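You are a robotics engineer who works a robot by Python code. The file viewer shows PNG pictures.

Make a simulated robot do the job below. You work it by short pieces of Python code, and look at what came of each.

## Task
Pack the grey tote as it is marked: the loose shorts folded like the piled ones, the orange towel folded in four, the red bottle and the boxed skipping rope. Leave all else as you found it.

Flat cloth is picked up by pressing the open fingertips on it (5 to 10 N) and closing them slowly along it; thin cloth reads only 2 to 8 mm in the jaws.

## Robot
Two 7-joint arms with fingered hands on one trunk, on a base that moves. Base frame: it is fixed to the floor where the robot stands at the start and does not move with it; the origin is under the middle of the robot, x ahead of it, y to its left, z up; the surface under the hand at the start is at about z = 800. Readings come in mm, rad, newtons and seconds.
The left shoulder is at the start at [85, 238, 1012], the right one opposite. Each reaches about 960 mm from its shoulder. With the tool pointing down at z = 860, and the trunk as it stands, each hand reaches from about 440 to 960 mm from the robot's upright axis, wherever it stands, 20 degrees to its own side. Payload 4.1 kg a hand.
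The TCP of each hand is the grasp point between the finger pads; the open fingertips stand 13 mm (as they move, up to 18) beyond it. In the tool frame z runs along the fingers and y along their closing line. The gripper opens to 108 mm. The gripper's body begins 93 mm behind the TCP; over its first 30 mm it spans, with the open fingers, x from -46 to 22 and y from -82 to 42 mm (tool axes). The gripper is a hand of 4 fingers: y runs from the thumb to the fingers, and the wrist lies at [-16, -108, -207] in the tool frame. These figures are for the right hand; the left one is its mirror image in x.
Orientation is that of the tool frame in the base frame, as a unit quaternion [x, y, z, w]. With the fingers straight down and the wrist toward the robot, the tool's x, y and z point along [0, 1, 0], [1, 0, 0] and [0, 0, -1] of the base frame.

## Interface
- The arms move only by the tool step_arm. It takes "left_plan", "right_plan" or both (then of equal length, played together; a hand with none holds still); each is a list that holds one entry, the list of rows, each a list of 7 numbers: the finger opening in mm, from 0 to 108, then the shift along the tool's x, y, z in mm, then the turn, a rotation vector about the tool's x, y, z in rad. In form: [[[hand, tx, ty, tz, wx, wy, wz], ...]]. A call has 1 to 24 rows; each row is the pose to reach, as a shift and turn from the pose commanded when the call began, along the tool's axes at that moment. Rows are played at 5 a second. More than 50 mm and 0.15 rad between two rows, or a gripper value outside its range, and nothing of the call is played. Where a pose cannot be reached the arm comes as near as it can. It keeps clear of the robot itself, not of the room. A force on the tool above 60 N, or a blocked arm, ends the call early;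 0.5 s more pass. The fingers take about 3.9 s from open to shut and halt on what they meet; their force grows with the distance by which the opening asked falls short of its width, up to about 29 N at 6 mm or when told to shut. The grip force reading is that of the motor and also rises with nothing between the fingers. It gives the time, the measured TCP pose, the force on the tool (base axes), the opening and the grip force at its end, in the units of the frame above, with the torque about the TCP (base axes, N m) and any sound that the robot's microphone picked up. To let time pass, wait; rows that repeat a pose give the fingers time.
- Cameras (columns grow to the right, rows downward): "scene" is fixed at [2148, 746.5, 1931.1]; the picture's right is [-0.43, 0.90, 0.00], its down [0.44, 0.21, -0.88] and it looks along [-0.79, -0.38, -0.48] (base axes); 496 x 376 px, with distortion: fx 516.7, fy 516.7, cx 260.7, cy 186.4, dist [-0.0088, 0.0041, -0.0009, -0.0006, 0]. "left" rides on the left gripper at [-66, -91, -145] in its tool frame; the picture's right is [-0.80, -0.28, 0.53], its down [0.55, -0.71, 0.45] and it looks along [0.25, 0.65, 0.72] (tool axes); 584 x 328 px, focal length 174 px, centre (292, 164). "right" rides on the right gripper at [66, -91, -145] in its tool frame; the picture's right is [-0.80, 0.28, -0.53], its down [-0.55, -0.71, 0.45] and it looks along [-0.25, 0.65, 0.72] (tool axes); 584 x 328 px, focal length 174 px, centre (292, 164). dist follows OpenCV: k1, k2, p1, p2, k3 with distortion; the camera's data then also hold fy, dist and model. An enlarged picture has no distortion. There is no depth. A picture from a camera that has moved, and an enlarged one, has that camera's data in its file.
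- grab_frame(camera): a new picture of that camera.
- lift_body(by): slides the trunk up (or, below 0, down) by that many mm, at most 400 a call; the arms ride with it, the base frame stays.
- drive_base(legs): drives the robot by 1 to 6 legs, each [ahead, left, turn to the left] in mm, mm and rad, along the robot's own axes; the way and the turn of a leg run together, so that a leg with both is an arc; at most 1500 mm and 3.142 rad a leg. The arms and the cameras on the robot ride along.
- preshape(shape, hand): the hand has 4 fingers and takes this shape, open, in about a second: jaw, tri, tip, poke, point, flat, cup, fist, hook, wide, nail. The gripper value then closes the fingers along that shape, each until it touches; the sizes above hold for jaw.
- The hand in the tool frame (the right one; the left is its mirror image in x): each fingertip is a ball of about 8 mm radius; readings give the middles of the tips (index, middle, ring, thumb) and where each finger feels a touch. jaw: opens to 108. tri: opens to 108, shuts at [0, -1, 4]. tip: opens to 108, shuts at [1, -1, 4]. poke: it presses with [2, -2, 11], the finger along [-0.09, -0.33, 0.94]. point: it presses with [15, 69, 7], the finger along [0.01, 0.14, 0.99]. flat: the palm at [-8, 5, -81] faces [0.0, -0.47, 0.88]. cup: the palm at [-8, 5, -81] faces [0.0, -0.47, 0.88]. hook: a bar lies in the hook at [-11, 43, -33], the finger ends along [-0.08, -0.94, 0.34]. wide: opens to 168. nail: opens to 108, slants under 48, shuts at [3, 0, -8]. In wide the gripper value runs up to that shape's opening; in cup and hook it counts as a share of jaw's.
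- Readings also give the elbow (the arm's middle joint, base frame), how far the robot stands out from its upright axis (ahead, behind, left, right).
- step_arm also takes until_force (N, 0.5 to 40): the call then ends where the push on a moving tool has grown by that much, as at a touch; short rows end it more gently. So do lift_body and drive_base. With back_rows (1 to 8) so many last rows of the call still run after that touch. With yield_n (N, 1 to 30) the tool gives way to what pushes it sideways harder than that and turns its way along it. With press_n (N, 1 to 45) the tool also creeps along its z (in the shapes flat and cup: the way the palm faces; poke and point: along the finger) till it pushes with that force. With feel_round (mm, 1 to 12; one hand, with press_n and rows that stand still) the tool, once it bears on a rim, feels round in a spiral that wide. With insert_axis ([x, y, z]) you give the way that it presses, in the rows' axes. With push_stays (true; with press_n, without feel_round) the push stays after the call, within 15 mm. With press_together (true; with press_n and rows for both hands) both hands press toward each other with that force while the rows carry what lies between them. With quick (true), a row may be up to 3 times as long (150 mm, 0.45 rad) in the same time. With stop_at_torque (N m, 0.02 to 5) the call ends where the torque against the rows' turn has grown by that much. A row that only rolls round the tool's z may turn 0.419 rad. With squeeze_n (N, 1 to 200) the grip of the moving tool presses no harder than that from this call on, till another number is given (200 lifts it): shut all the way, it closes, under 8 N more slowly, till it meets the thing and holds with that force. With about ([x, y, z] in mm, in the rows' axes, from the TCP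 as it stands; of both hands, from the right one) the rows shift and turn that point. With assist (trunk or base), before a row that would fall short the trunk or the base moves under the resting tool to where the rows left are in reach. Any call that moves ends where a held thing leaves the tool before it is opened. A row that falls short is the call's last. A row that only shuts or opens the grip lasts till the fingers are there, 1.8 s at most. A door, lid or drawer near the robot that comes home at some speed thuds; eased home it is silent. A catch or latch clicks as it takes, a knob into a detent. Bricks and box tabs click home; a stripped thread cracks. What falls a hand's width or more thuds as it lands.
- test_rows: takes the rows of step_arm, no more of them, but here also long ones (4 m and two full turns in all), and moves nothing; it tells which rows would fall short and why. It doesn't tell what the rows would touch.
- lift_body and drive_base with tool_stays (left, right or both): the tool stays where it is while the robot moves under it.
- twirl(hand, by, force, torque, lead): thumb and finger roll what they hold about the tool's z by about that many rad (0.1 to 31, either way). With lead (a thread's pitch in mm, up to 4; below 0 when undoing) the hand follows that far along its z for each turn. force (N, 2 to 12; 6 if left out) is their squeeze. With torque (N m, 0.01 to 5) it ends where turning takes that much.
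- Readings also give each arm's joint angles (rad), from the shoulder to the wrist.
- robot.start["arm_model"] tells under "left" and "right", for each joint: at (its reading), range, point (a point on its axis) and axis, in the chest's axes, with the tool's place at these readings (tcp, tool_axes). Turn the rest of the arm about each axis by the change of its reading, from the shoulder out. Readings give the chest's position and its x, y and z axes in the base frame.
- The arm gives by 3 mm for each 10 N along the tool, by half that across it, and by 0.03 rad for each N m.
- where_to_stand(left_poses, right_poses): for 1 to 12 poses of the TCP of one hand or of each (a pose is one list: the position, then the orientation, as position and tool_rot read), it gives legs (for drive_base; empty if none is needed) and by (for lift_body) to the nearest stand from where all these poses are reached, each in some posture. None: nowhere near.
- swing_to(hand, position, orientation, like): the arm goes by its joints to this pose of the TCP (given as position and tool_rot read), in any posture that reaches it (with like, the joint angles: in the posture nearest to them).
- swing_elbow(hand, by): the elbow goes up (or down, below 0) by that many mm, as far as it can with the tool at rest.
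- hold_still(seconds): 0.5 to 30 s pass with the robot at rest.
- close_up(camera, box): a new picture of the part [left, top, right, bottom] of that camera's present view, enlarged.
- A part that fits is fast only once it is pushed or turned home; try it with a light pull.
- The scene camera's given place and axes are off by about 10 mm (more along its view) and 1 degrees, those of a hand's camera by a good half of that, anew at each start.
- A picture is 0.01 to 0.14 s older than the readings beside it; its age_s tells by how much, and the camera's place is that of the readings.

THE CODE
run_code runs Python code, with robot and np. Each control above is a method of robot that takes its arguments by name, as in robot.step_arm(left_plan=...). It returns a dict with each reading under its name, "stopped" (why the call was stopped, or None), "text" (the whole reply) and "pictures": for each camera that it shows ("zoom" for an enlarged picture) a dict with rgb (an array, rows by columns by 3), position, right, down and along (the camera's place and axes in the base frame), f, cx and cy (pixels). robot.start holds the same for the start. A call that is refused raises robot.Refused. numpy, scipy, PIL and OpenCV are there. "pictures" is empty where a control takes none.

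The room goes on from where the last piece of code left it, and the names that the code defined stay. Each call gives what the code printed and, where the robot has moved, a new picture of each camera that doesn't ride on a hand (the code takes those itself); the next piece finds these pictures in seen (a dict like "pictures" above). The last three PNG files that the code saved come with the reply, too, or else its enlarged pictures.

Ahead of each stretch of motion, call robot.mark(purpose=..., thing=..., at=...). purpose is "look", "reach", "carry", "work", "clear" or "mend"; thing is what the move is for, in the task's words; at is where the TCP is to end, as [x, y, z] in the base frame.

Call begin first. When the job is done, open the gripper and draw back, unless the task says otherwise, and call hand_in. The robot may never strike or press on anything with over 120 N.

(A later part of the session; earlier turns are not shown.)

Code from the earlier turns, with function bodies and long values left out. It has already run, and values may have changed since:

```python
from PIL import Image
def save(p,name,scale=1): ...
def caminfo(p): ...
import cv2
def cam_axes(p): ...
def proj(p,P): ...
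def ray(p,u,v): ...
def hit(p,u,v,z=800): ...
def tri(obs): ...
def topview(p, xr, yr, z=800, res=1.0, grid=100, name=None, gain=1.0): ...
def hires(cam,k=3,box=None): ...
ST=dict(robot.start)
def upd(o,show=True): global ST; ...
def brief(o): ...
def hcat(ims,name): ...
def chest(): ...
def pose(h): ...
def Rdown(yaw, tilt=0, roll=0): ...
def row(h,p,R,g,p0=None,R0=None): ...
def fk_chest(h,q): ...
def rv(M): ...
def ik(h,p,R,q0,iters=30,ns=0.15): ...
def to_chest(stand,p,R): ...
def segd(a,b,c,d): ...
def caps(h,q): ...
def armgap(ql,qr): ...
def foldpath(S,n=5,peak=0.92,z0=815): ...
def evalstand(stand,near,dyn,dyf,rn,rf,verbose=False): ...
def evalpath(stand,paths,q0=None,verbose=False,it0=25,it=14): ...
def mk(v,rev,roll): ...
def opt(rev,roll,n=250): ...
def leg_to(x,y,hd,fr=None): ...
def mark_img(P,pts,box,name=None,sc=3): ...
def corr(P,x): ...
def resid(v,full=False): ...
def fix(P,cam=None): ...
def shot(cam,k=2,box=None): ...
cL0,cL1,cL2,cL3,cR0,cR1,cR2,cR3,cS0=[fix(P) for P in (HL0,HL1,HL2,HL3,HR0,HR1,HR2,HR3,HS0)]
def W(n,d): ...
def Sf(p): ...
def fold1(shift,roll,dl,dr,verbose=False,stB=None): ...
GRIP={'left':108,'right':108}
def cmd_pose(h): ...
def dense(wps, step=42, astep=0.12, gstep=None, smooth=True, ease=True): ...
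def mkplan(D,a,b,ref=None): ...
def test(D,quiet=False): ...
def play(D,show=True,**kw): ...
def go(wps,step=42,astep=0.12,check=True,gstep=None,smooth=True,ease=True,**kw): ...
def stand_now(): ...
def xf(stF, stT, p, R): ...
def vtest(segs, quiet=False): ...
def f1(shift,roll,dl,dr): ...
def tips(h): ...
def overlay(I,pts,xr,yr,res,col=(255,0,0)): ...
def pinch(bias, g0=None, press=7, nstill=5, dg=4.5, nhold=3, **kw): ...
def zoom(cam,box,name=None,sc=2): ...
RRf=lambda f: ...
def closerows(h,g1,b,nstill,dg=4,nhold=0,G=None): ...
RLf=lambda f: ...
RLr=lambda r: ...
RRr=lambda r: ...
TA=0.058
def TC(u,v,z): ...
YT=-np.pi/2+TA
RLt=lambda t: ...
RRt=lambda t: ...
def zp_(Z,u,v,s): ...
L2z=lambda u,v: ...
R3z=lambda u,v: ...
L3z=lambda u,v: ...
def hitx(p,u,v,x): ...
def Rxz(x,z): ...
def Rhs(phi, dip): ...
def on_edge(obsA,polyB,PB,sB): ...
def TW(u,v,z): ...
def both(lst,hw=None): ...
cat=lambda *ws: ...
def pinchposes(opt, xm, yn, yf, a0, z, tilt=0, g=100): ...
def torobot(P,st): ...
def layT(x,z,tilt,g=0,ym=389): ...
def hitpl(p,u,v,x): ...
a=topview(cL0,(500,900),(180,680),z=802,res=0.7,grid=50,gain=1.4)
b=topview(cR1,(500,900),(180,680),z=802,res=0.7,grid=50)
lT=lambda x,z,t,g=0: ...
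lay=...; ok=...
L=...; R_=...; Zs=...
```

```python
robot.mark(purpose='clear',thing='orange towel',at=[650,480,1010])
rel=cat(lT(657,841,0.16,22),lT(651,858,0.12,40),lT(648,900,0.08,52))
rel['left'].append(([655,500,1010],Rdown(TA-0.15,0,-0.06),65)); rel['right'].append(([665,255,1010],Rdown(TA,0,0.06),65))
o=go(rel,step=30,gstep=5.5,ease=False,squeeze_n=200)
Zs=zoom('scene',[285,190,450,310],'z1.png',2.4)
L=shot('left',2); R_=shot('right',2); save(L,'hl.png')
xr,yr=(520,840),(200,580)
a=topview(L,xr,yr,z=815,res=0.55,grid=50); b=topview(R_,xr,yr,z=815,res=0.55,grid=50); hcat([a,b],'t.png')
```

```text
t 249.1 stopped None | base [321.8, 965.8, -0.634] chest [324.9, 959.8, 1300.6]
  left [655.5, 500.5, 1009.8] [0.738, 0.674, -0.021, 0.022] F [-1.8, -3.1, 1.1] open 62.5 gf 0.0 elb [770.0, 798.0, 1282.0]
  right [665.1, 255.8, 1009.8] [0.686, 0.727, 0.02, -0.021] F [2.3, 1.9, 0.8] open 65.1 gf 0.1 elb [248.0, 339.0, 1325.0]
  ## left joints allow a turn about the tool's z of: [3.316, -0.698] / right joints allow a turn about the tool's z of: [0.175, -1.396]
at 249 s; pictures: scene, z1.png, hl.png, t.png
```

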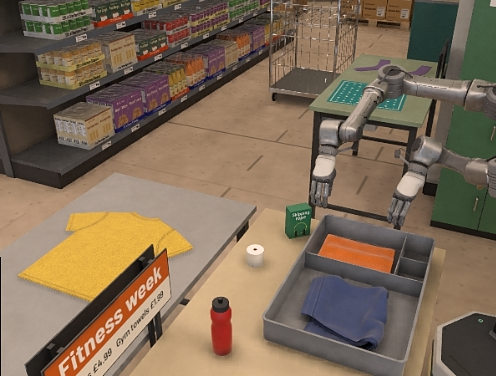

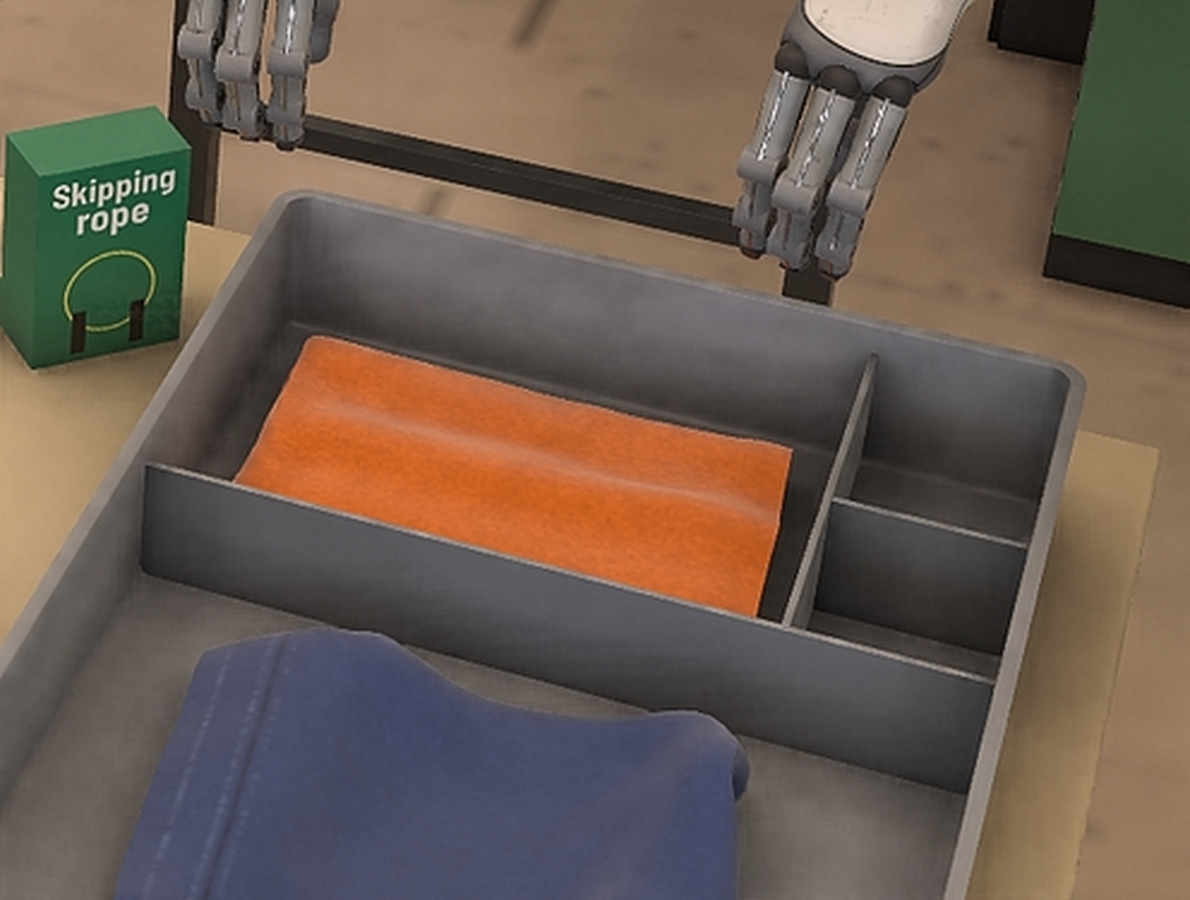

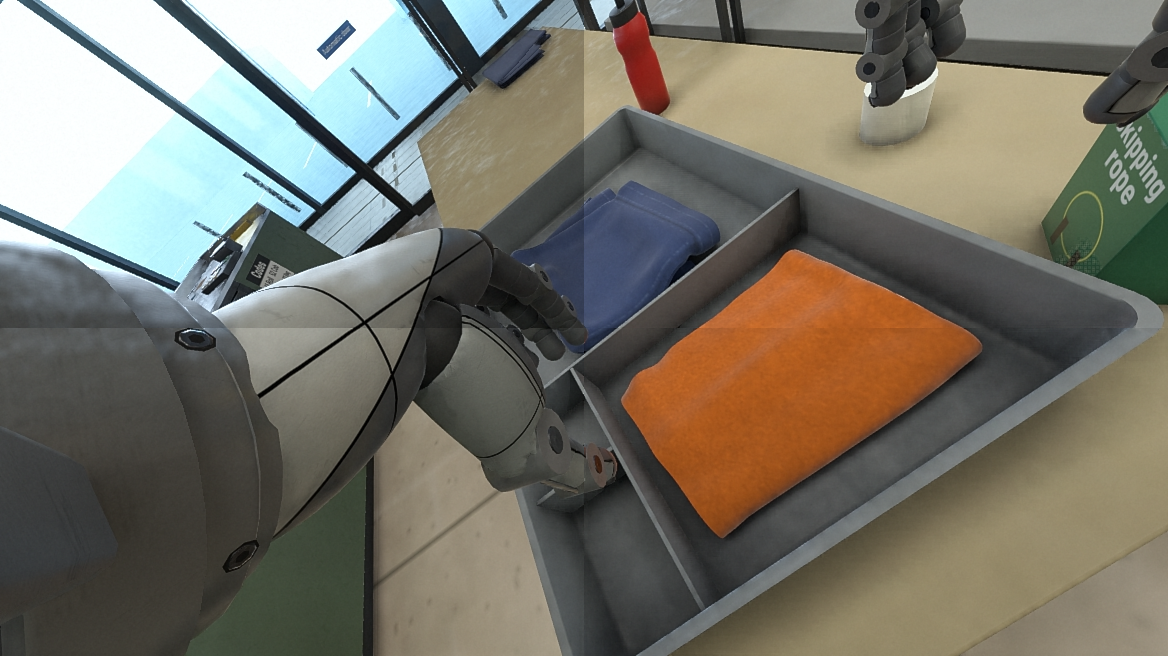

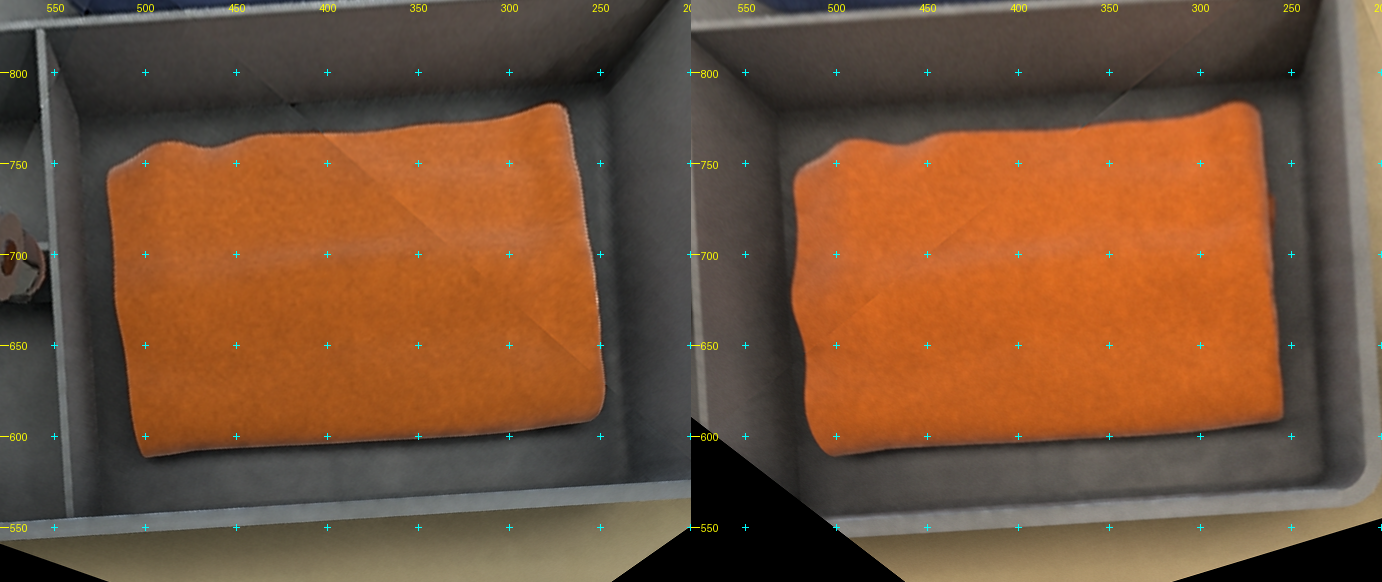

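```python
def boxaround(P,pts,m=12,k=2):
    uv=proj(P,np.array(pts,float))/k; return [uv[:,0].min()-m,uv[:,1].min()-m,uv[:,0].max()+m,uv[:,1].max()+m]
Za=zoom('right',boxaround(R_,[[600,255,815],[785,270,815]]),'z1.png',2.2)
Zb=zoom('left',boxaround(L,[[595,505,815],[760,520,815]]),'z2.png',2.2)
Zc=zoom('scene',[315,230,400,280],'z3.png',2.6)
print(R_['position'],L['position'])
```

```text
[ 576.90015331  305.53958475 1153.91704414] [ 550.88436032  452.84744601 1163.32095235]
at 249 s; pictures: z1.png, z2.png, z3.png
```

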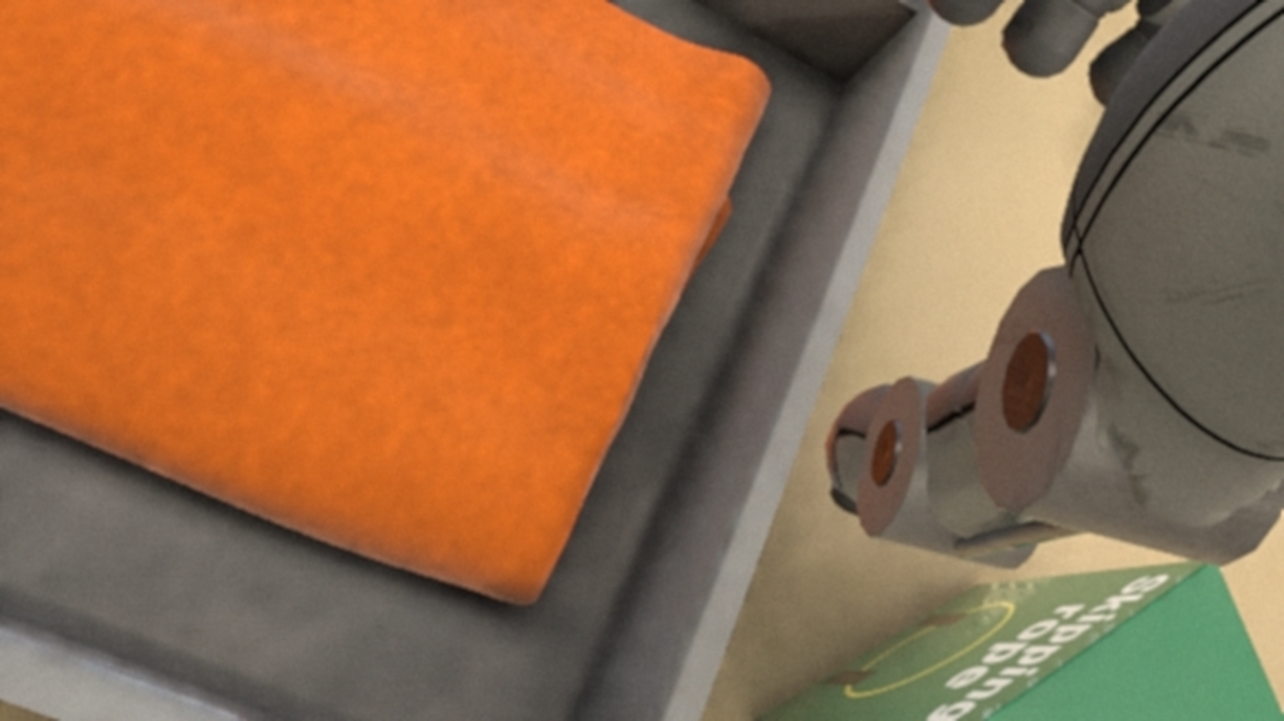

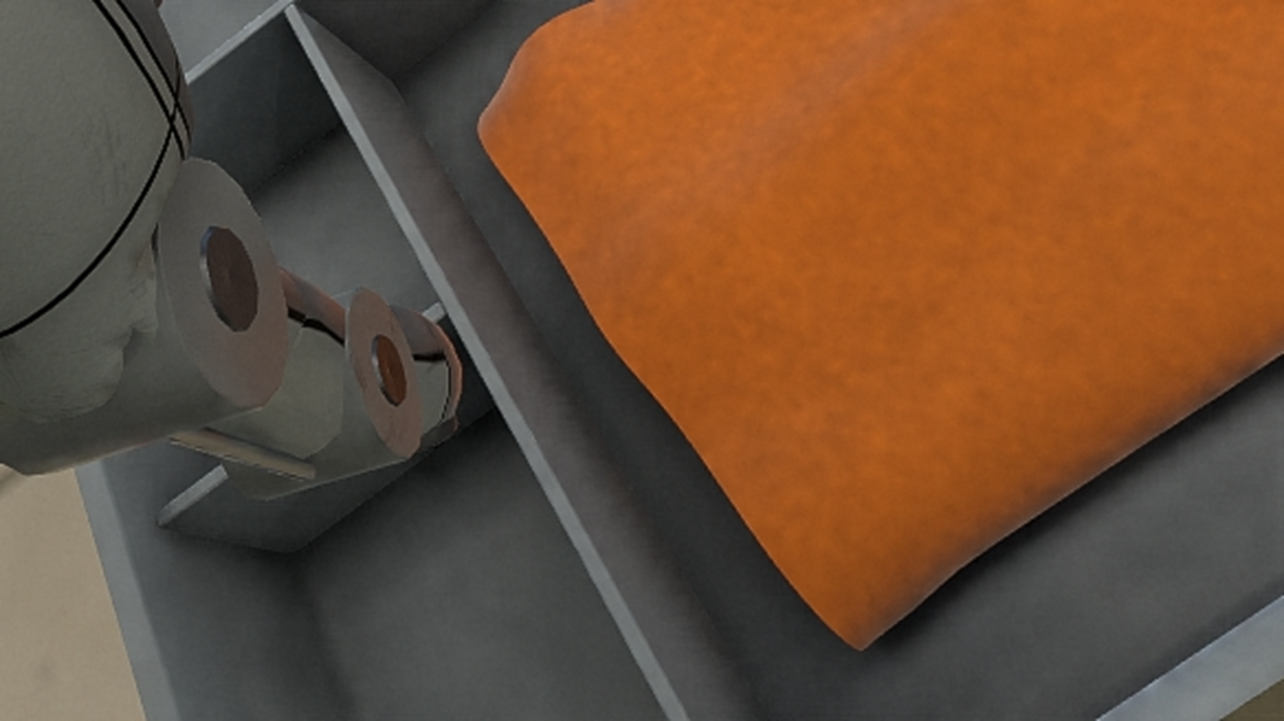

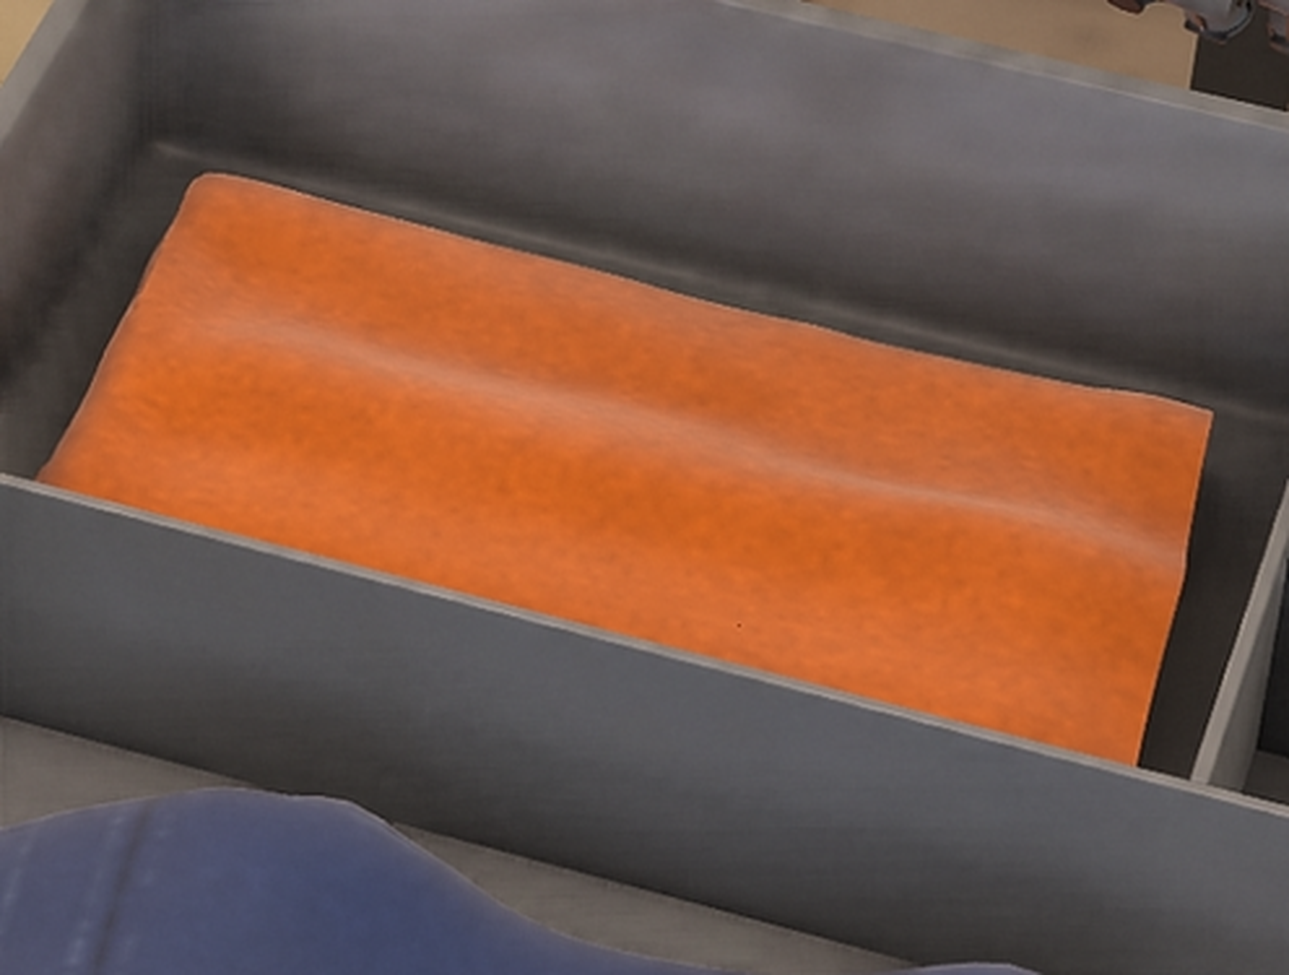

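```python
def heightmap(cams,xr,yr,zs,res=1.0,win=15):
    cost=[]
    for z in zs:
        ims=[]
        for P in cams:
            g=np.array(topview(P,xr,yr,z=float(z),res=res,grid=0)).astype(np.float32); g=g.sum(2)
            g=cv2.GaussianBlur(g,(0,0),1.0)-cv2.GaussianBlur(g,(0,0),5); ims.append(g)
        a,b=ims; bl=lambda x:cv2.GaussianBlur(x,(0,0),win/2)
        cost.append(bl(a*b)/np.sqrt(bl(a*a)*bl(b*b)+1e-6))
    cost=np.array(cost); return np.array(zs)[cost.argmax(0)],cost.max(0)
xr,yr=(570,810),(230,540)
L4=shot('left',4,box=[290,100,510,290]); R4=shot('right',4,box=boxaround(R_,[[590,250,815],[790,260,815],[590,510,815],[770,525,815]]))
Hm,Cf=heightmap([L4,R4],xr,yr,np.arange(798,856,1.5),win=14)
col=cv2.applyColorMap(np.clip((Hm-800)*5,0,255).astype(np.uint8),cv2.COLORMAP_JET)[...,::-1]
hcat([Image.fromarray(np.ascontiguousarray(col)).resize((620,480)),topview(L4,xr,yr,z=820,res=0.5,grid=50)],'t.png')
for y in (285,330,380,430,470,495):
    print(y,[int(Hm[int(xr[1]-x),int(yr[1]-y)]) for x in range(605,785,10)])
print('x',list(range(605,785,10)))
```

```text
285 [798, 798, 834, 834, 831, 831, 832, 834, 832, 832, 829, 828, 826, 825, 822, 820, 820, 820]
330 [802, 802, 831, 831, 828, 828, 829, 834, 832, 832, 828, 826, 825, 855, 820, 817, 810, 799]
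380 [798, 798, 831, 831, 829, 826, 829, 832, 834, 832, 828, 825, 823, 823, 823, 814, 804, 798]
430 [798, 798, 829, 828, 828, 828, 832, 832, 832, 828, 826, 825, 855, 823, 822, 814, 801, 798]
470 [798, 831, 829, 829, 829, 831, 832, 835, 832, 831, 828, 826, 823, 823, 817, 810, 808, 808]
495 [832, 834, 832, 829, 828, 829, 831, 832, 829, 828, 826, 823, 823, 823, 820, 822, 823, 825]
x [605, 615, 625, 635, 645, 655, 665, 675, 685, 695, 705, 715, 725, 735, 745, 755, 765, 775]
at 249 s; pictures: t.png
```

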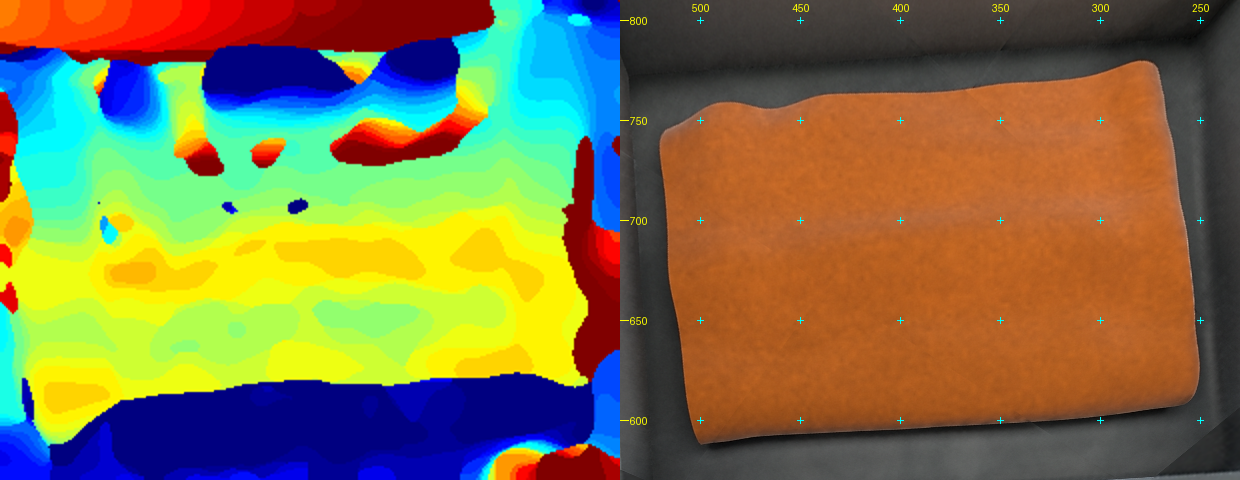

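```python
BT=[tri([(cL0,1441,128),(cS0,868,630),(cR0,113,261)]) ,tri([(cL0,1303,160),(cS0,868,630)]),tri([(cL0,1441,128),(cS0,857,615)]),tri([(cL0,1288,299),(cS0,935,622)]),tri([(cL0,1441,281),(cS0,920,607)])]
for b in BT: print(b)
print('bottom',np.round(hit(cL0,1281,445,800)),np.round(hit(cL0,1386,447,800)),np.round(hit(cS0,868,716,800)),np.round(hit(cS0,931,704,800)),np.round(hit(cS0,855,700,800)))
Zt=zoom('scene',[195,285,250,365],'z1.png',2.2)
Zu=zoom('left',[295,0,345,62],'z2.png',2.2)
```

```text
(array([652.8, 107.9, 924.2]), array([18.3, 10.1, 16.1]))
(array([670.3, 123.8, 923.4]), array([4.7, 4.7]))
(array([639.6,  93.4, 921.7]), array([2.2, 2.2]))
(array([608.4, 183.7, 920.9]), array([0.7, 0.7]))
(array([579.3, 151.1, 918.8]), array([0.4, 0.4]))
bottom [609. 183. 800.] [579. 150. 800.] [669. 124. 800.] [609. 184. 800.] [645.  94. 800.]
at 249 s; pictures: z1.png, z2.png
```

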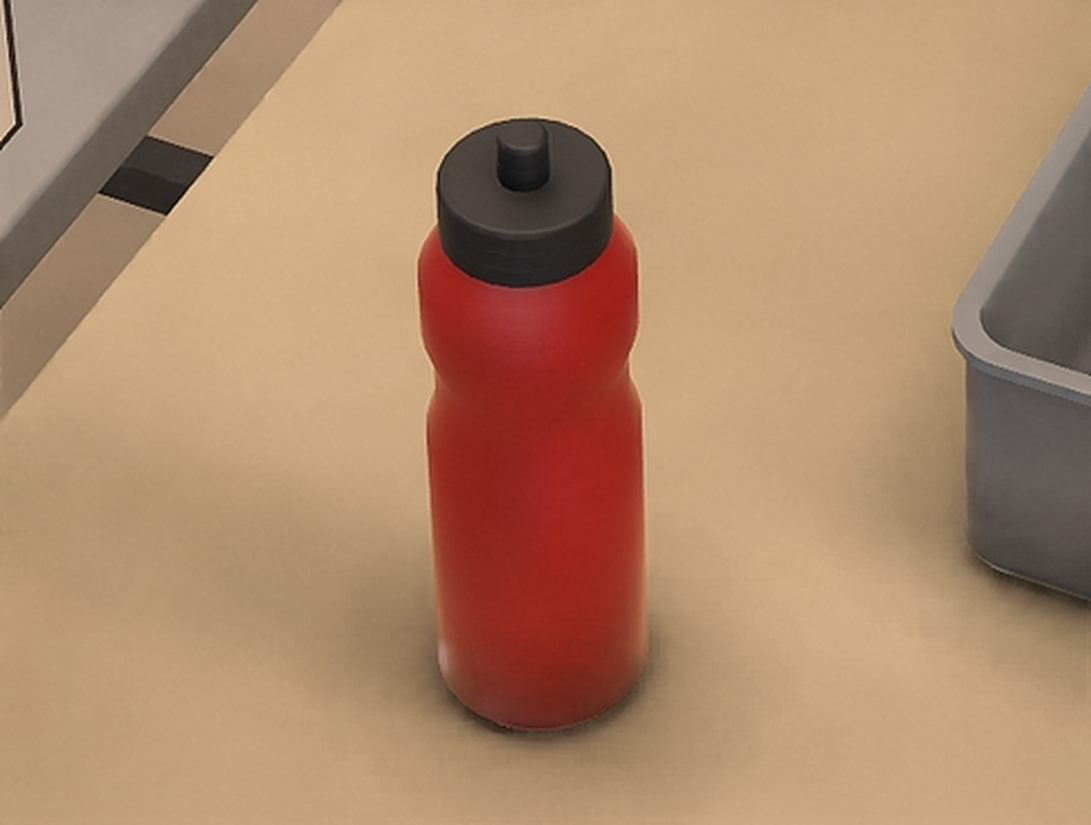

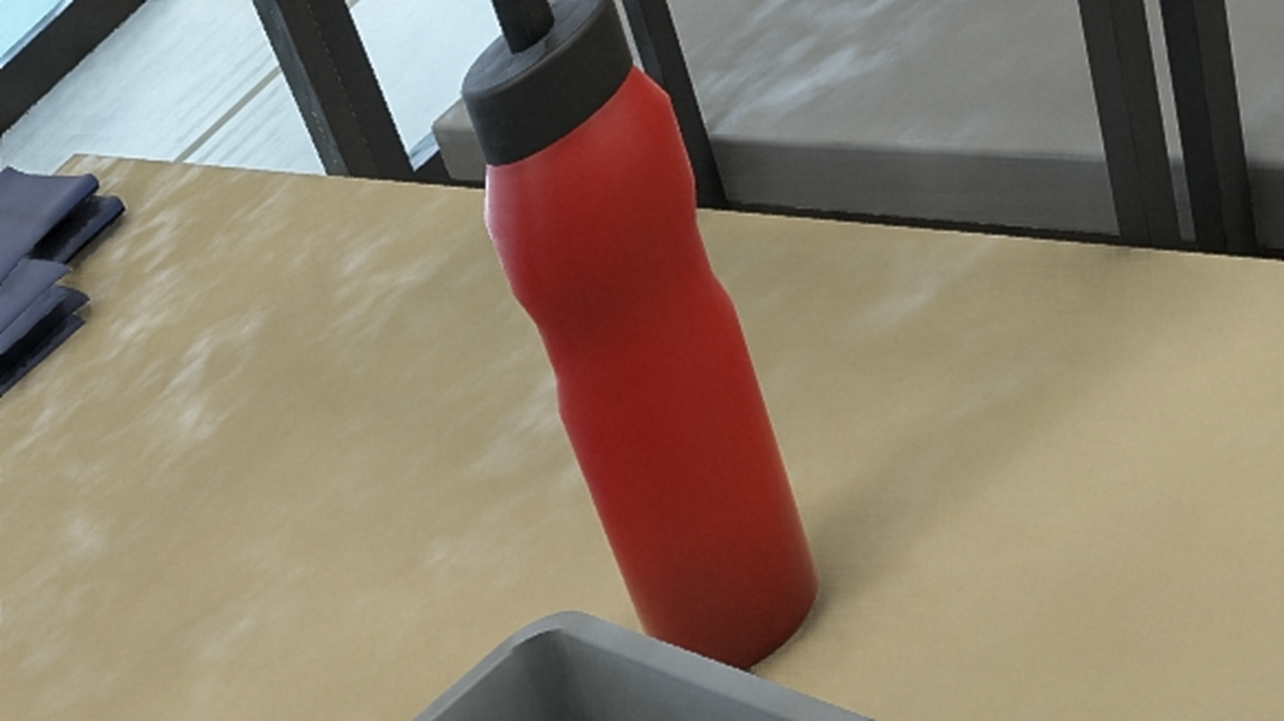

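```python
print('cap top centre',tri([zp_(Zt,523,176,2.2),zp_(Zu,530,42,2.2)]))
f=hit(Zt,545/2.2,729/2.2,800); d=f[:2]-Zt['position'][:2]; d/=np.linalg.norm(d)
wl,wr=hit(Zt,438/2.2,660/2.2,806),hit(Zt,648/2.2,655/2.2,806); print('front',f,'width',np.linalg.norm(wl-wr),'centre',(wl+wr)/2, f[:2]+d*26)
BC=np.array([1250,179.])
def zat(P,u,v,s):
    d=ray(P,u/s,v/s); o_=np.array(P['position']); t=(BC-o_[:2])@d[:2]/(d[:2]@d[:2]); return np.round(o_+t*d)
for n,(u,v) in dict(spout=(522,135),captop=(523,176),capbot=(526,232),sh1=(528,262),sh2=(530,325),waist=(532,372),b1=(535,420)).items(): print(n,zat(Zt,u,v,2.2))
BOX=np.array([624.5,137.]); RB=Rdown(-2.32); RBo=Rdown(-1.25)
sI=(820,955,-1.51,1240); sJ=(690,1135,-1.513,1240)
segI={'left':[([1240,200,1075],RBo,95),([*BC,1040],RBo,95),([*BC,953],RBo,95),([*BC,1130],RBo,55)],'right':[([590,170,1000],Rdown(-1.9),80),([*BOX,960],RB,80),([*BOX,895],RB,80),([*BOX,1030],RB,40)]}
print(np.round(evalpath(sI,{h:[a[:2] for a in segI[h]] for h in segI},verbose=True),2)); vtest([(sI,segI)])
```

```text
cap top centre (array([1252.8,  177.5,  974.5]), array([2.5, 2.5]))
front [1273.85165488  187.32142386  800.        ] width 57.73579907025437 centre [1256.8241213   176.95695515  806.        ] [1251.96478459  173.28700513]
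spout [1252.  176.  990.]
captop [1252.  175.  976.]
capbot [1252.  175.  956.]
sh1 [1252.  176.  946.]
sh2 [1252.  175.  924.]
waist [1252.  175.  907.]
b1 [1252.  175.  890.]
0 [ 1.4   1.17 -1.42  1.58  1.1  -1.06  1.15] [ 1.31  0.98 -1.43  1.64  0.88 -1.22  1.52] 348 0.0
1 [ 1.34  1.1  -1.41  1.47  1.08 -1.01  1.11] [ 1.33  0.71 -1.46  1.34  0.9  -1.43  1.83] 349 0.0
2 [ 1.21  1.04 -1.41  1.41  0.95 -0.91  1.18] [ 1.25  0.65 -1.47  1.25  0.83 -1.36  1.85] 350 0.0
3 [ 1.45  1.13 -1.34  1.45  1.19 -1.14  1.01] [ 1.44  0.76 -1.45  1.38  0.99 -1.5   1.79] 347 0.0
[  0.51 347.24   0.  ]
rows 41 : every row is in reach
at 249 s; pictures: scene
```

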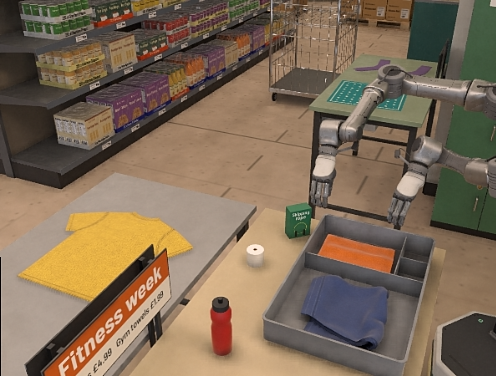

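```python
BC=np.array([1252,177.]); PB=np.array([731.5,585.]); PR=np.array([617,578.5])
sI=(825,955,-1.51,1300); sJ=(690,1140,-1.513,1300); RP=Rdown(YT)
segI={'left':[([1150,260,1070],RBo,90),([*BC,1025],RBo,90),([*BC,938],RBo,90),([*BC,1110],RBo,55)],'right':[([570,185,1000],Rdown(-1.8),78),([*BOX,960],RB,78),([*BOX,897],RB,78),([*BOX,1040],RB,40)]}
segJ={'left':[([*PB,1080],RP,55),([*PB,942],RP,55),([*PB,1050],RP,80),([900,560,1100],RP,80),([950,560,1100],RP,80)],'right':[([450,450,1050],Rdown(-1.9),40),([450,450,1050],Rdown(-1.9),40),([450,450,1050],Rdown(-1.9),40),([*PR,1030],RP,40),([*PR,900],RP,40)]}
print(np.round(evalpath(sI,{h:[a[:2] for a in segI[h]] for h in segI}),2),np.round(evalpath(sJ,{h:[a[:2] for a in segJ[h]] for h in segJ}),2))
if vtest([(sI,segI),(sJ,segJ)]):
    robot.mark(purpose='reach',thing='red bottle',at=[*BC,938])
    mid=(540,1025,-1.05)
    o=upd(robot.drive_base(legs=[leg_to(*mid),leg_to(*sI[:3],fr=mid)]))
    if not o['stopped']:
        o=go({h:segI[h][:2] for h in segI},step=[46,30],gstep=5.5)
        L=shot('left',2); R_=shot('right',2); save(L,'hl.png'); save(R_,'hr.png')
        a=overlay(topview(L,(1160,1340),(80,270),z=976,res=0.4,grid=20),tips('left'),(1160,1340),(80,270),0.4,(0,255,0)); b=overlay(topview(R_,(530,710),(40,230),z=921,res=0.4,grid=20),tips('right'),(530,710),(40,230),0.4); hcat([a,b],'t.png')
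```

```text
[  0.51 348.77   0.  ] [  0.18 168.51   0.  ]
rows 62 : every row is in reach
t 252.9 stopped None | base [818.0, 946.1, -1.538] chest [816.1, 939.2, 1300.5]
  left [660.4, 394.6, 1009.7] [0.958, 0.285, -0.03, 0.011] F [-1.6, -1.0, 1.4] open 62.5 gf 0.1 elb [964.0, 490.0, 1282.0]
  right [474.8, 235.8, 1009.8] [0.934, 0.355, 0.027, -0.01] F [3.4, 0.9, 0.0] open 65.5 gf 0.1 elb [281.0, 615.0, 1325.0]
t 258.3 stopped None | base [817.9, 946.2, -1.538] chest [819.3, 939.0, 1300.2]
  left [1250.3, 175.9, 1025.0] [0.987, 0.16, -0.001, 0.0] F [-0.2, 0.1, 0.4] open 88.8 gf 0.0 elb [1337.0, 601.0, 1334.0]
  right [623.3, 136.8, 959.9] [0.932, -0.363, 0.0, -0.002] F [-0.4, -2.0, -0.2] open 79.5 gf 0.0 elb [468.0, 491.0, 1236.0]
  ## left joints allow a turn about the tool's z of: [0.524, -1.571] / right joints allow a turn about the tool's z of: [0.698, -1.222]
at 258 s; pictures: scene, hl.png, hr.png, t.png
```

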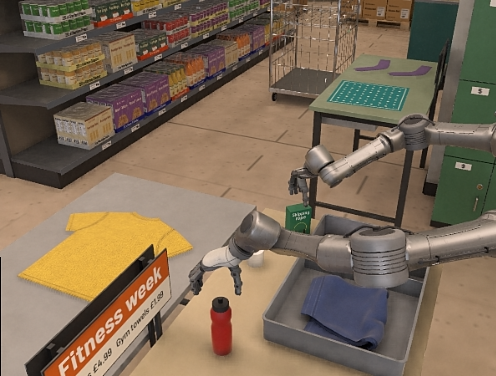

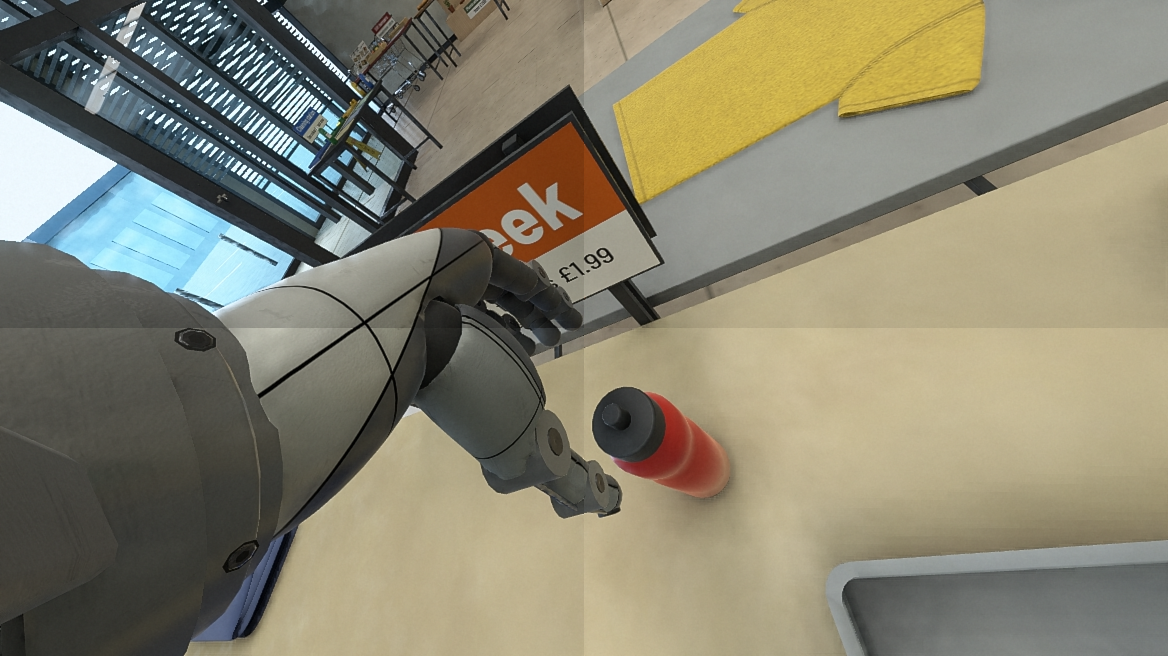

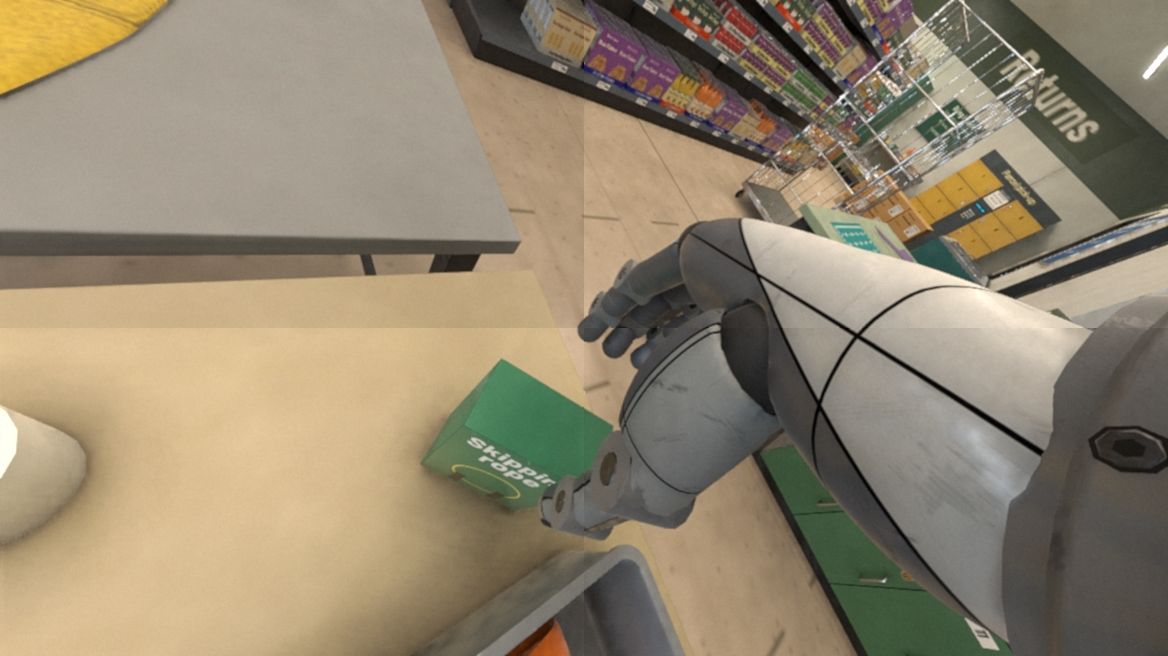

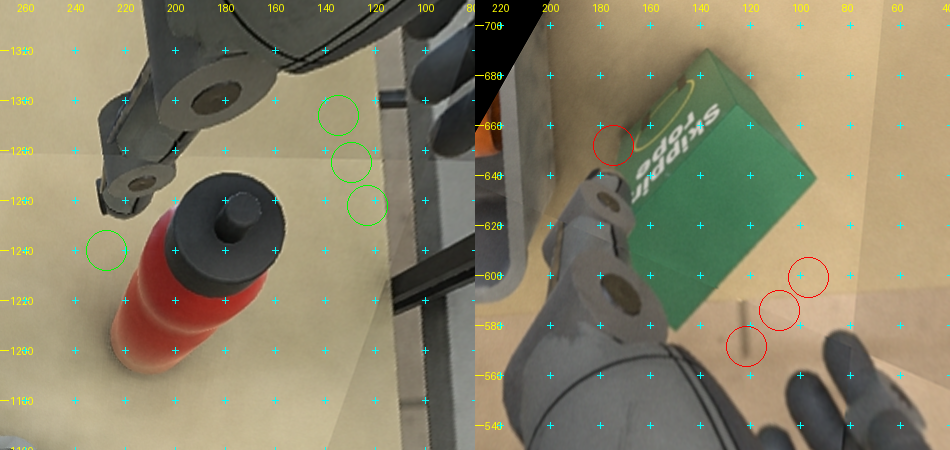

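```python
BC=np.array([1250.5,177.5]); BOX=np.array([623.5,137.5])
o=go({'left':[([*BC,938],RBo,86)],'right':[([*BOX,897],RB,72)]},step=22)
n=8
pl=[[[float(g),0,0,0,0,0,0] for g in list(np.linspace(86,44,n+1)[1:])+[44,44]]]; pr=[[[float(g),0,0,0,0,0,0] for g in list(np.linspace(72,32,n+1)[1:])+[32,32]]]
o=upd(robot.step_arm(left_plan=pl,right_plan=pr,squeeze_n=16)); GRIP.update(left=44,right=32)
print(ST['left_fingertips'],ST['right_fingertips'])
if ST['left_opening']>48 and ST['right_opening']>36:
    robot.mark(purpose='carry',thing='red bottle',at=[*PB,942])
    o=go({'left':[([*BC,960],RBo,44),([1240,195,1050],RBo,44)],'right':[([*BOX,920],RB,32),([620,140,1010],RB,32)]},step=[12,26])
L=shot('left',1); R_=shot('right',1); save(L,'hl.png',2); save(R_,'hr.png',2); Zs=zoom('scene',[170,150,370,376],'z1.png',2.2)
```

```text
t 260.6 stopped None | base [817.9, 946.2, -1.538] chest [822.2, 949.6, 1301.7]
  left [1248.5, 177.5, 938.9] [0.987, 0.16, -0.002, 0.002] F [-1.6, 0.8, 0.5] open 85.8 gf 0.2 elb [1318.0, 585.0, 1279.0]
  right [623.1, 133.6, 925.3] [0.929, -0.367, -0.01, 0.043] F [0.9, 9.0, 51.5] open 71.0 gf 0.0 elb [486.0, 493.0, 1209.0]
  ## left joints allow a turn about the tool's z of: [0.349, -1.396] / right joints allow a turn about the tool's z of: [0.698, -1.222]
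t 269.4 stopped None | base [817.9, 946.1, -1.538] chest [821.2, 947.6, 1301.7]
  left [1249.2, 176.6, 938.8] [0.987, 0.16, -0.001, 0.002] F [-1.8, -1.6, 0.3] open 48.1 gf 15.8 elb [1319.0, 585.0, 1280.0]
  right [618.9, 130.0, 927.7] [0.929, -0.367, -0.014, 0.041] F [-5.9, -6.0, 54.3] open 38.5 gf 0.1 elb [486.0, 492.0, 1211.0]
  ## left joints allow a turn about the tool's z of: [0.349, -1.396] / right joints allow a turn about the tool's z of: [0.698, -1.222]
[[-8.6, 33.1, 3.4], [9.2, 32.9, 3.9], [27.4, 27.4, 1.1], [3.4, -32.5, 2.5]] [[8.2, 33.5, 7.0], [-9.0, 37.9, 5.4], [-27.6, 24.0, 0.0], [-1.8, -25.5, 2.5]]
t 272.8 stopped None | base [817.9, 946.2, -1.538] chest [819.5, 939.0, 1301.3]
  left [1238.8, 196.0, 1051.1] [0.987, 0.16, -0.002, 0.0] F [-1.0, -2.1, -1.0] open 48.1 gf 16.2 elb [1348.0, 615.0, 1352.0]
  right [617.7, 142.8, 980.1] [0.931, -0.364, 0.013, -0.041] F [-1.2, -0.9, 0.1] open 31.8 gf 0.0 elb [457.0, 492.0, 1251.0]
  ## left joints allow a turn about the tool's z of: [0.524, -1.92] / right joints allow a turn about the tool's z of: [0.873, -2.094]
at 273 s; pictures: scene, hl.png, hr.png, z1.png
```

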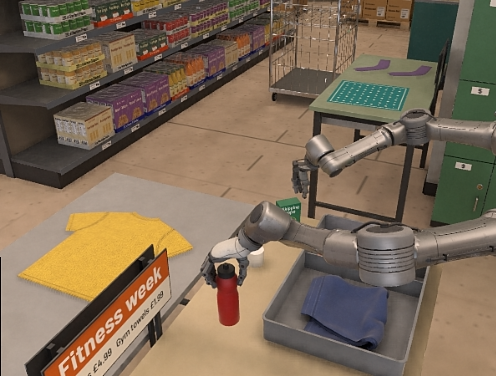

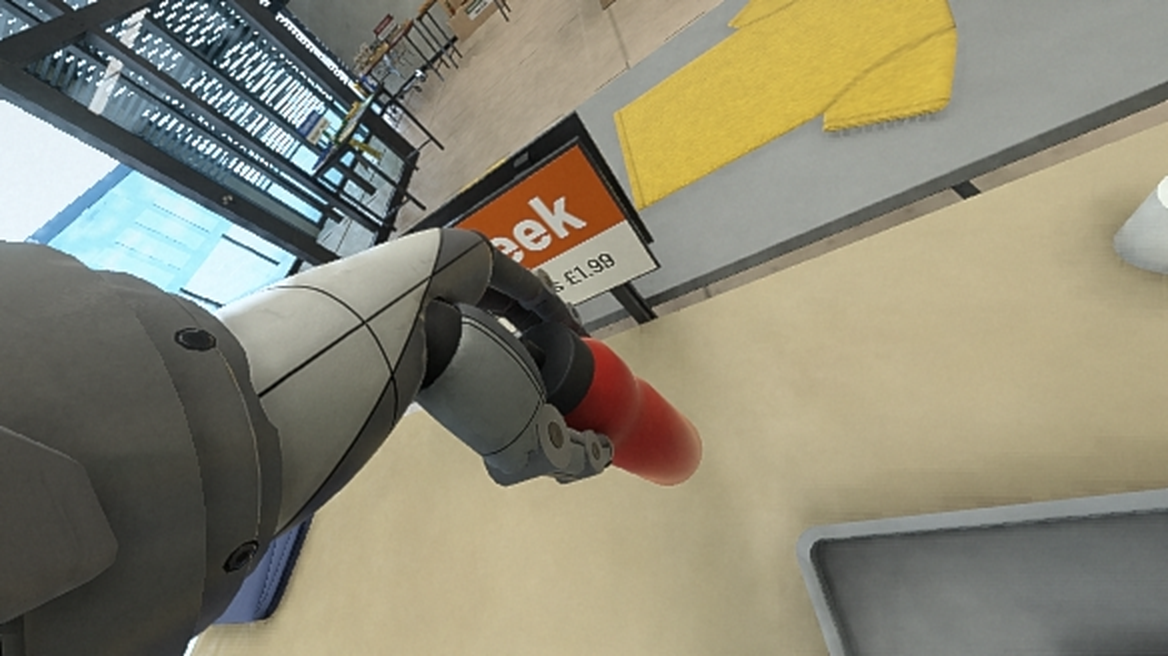

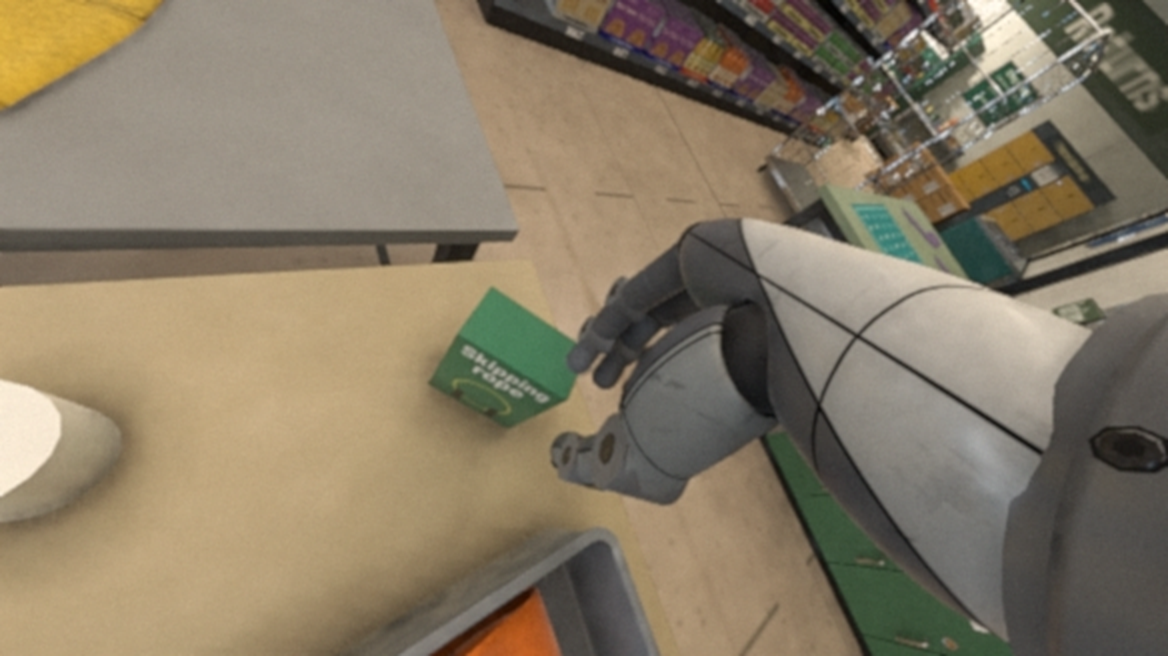

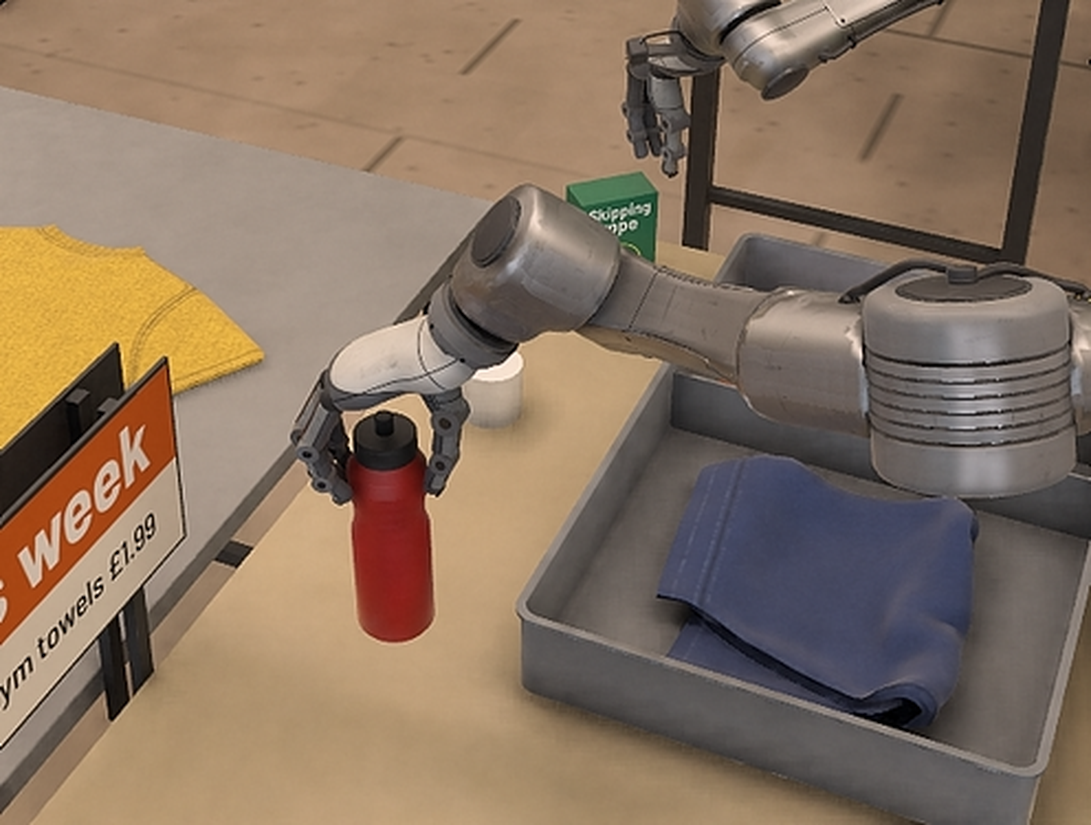

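```python
print([ (k,ST[k]) for k in ST if k not in('text','pictures','arm_model') and ('touch' in k or 'sound' in k or 'feel' in k or 'finger' in k)])
print(o['text'][-900:])
Zs=zoom('scene',[255,150,330,235],'z1.png',2.2); Zr=zoom('right',[195,125,330,260],'z2.png',2.2)
R_=shot('right',2)
b=overlay(topview(R_,(500,700),(10,230),z=921,res=0.35,grid=20),tips('right'),(500,700),(10,230),0.35); a=topview(R_,(500,700),(10,230),z=800,res=0.35,grid=20); hcat([b,a],'t.png')
print(pose('right'),Zr['position'])
```

```text
[('left_fingertips', [[-8.6, 33.1, 3.4], [9.2, 32.9, 3.9], [27.4, 27.4, 1.1], [3.4, -32.5, 2.5]]), ('right_fingertips', [[8.2, 23.9, 5.7], [-8.0, 24.1, 4.4], [-27.6, 24.0, 0.0], [-2.2, -23.8, 2.3]]), ('left_touch', [[-6.8, 27.8, 4.5], [8.5, 28.8, 3.6], None, [2.9, -26.8, 2.4]]), ('right_touch', [[14.3, 37.0, 14.0], [-12.5, 37.3, 14.6], None, None])]
nt angles: [1.381, 1.206, -1.642, 1.639, 0.972, -0.883, 1.349]
left_elbow: [1348.0, 615.0, 1352.0]
right_position: [617.7, 142.8, 980.1]
right_tool_rot: [0.931, -0.364, 0.013, -0.041]
right_force: [-1.2, -0.9, 0.1]
right_moment: [0.31, -0.02, 0.01]
right_opening: 31.8
right_gripper_force: 0.0
right_shape: jaw
right_fingertips: [[8.2, 23.9, 5.7], [-8.0, 24.1, 4.4], [-27.6, 24.0, 0.0], [-2.2, -23.8, 2.3]]
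right_joint angles: [1.269, 0.688, -1.4, 1.326, 0.904, -1.41, 1.791]
right_elbow: [457.0, 492.0, 1251.0]
left joints allow a turn about the tool's z of: [0.524, -1.92]
right joints allow a turn about the tool's z of: [0.873, -2.094]
trunk travel left (down, up): [-807.0, 133.0]
robot x, y, heading: [817.9, 946.2, -1.538]
stands out: [850.0, 290.0, 600.0, 450.0]
chest position: [819.5, 939.0, 1301.3]
chest axes: [[0.0325, -0.9995, -0.0052], [0.9995, 0.0325, -0.0008], [0.001, -0.0051, 1.0]]
(array([617.7, 142.8, 980.1]), Rotation.from_matrix(array([[ 0.7349634 , -0.67595372,  0.05399423],
                            [-0.67808336, -0.73194274,  0.06680405],
                            [-0.00563576, -0.08571112, -0.99630409]]))) [ 712.84660425  152.46016202 1127.39355347]
at 273 s; pictures: z1.png, z2.png, t.png
```

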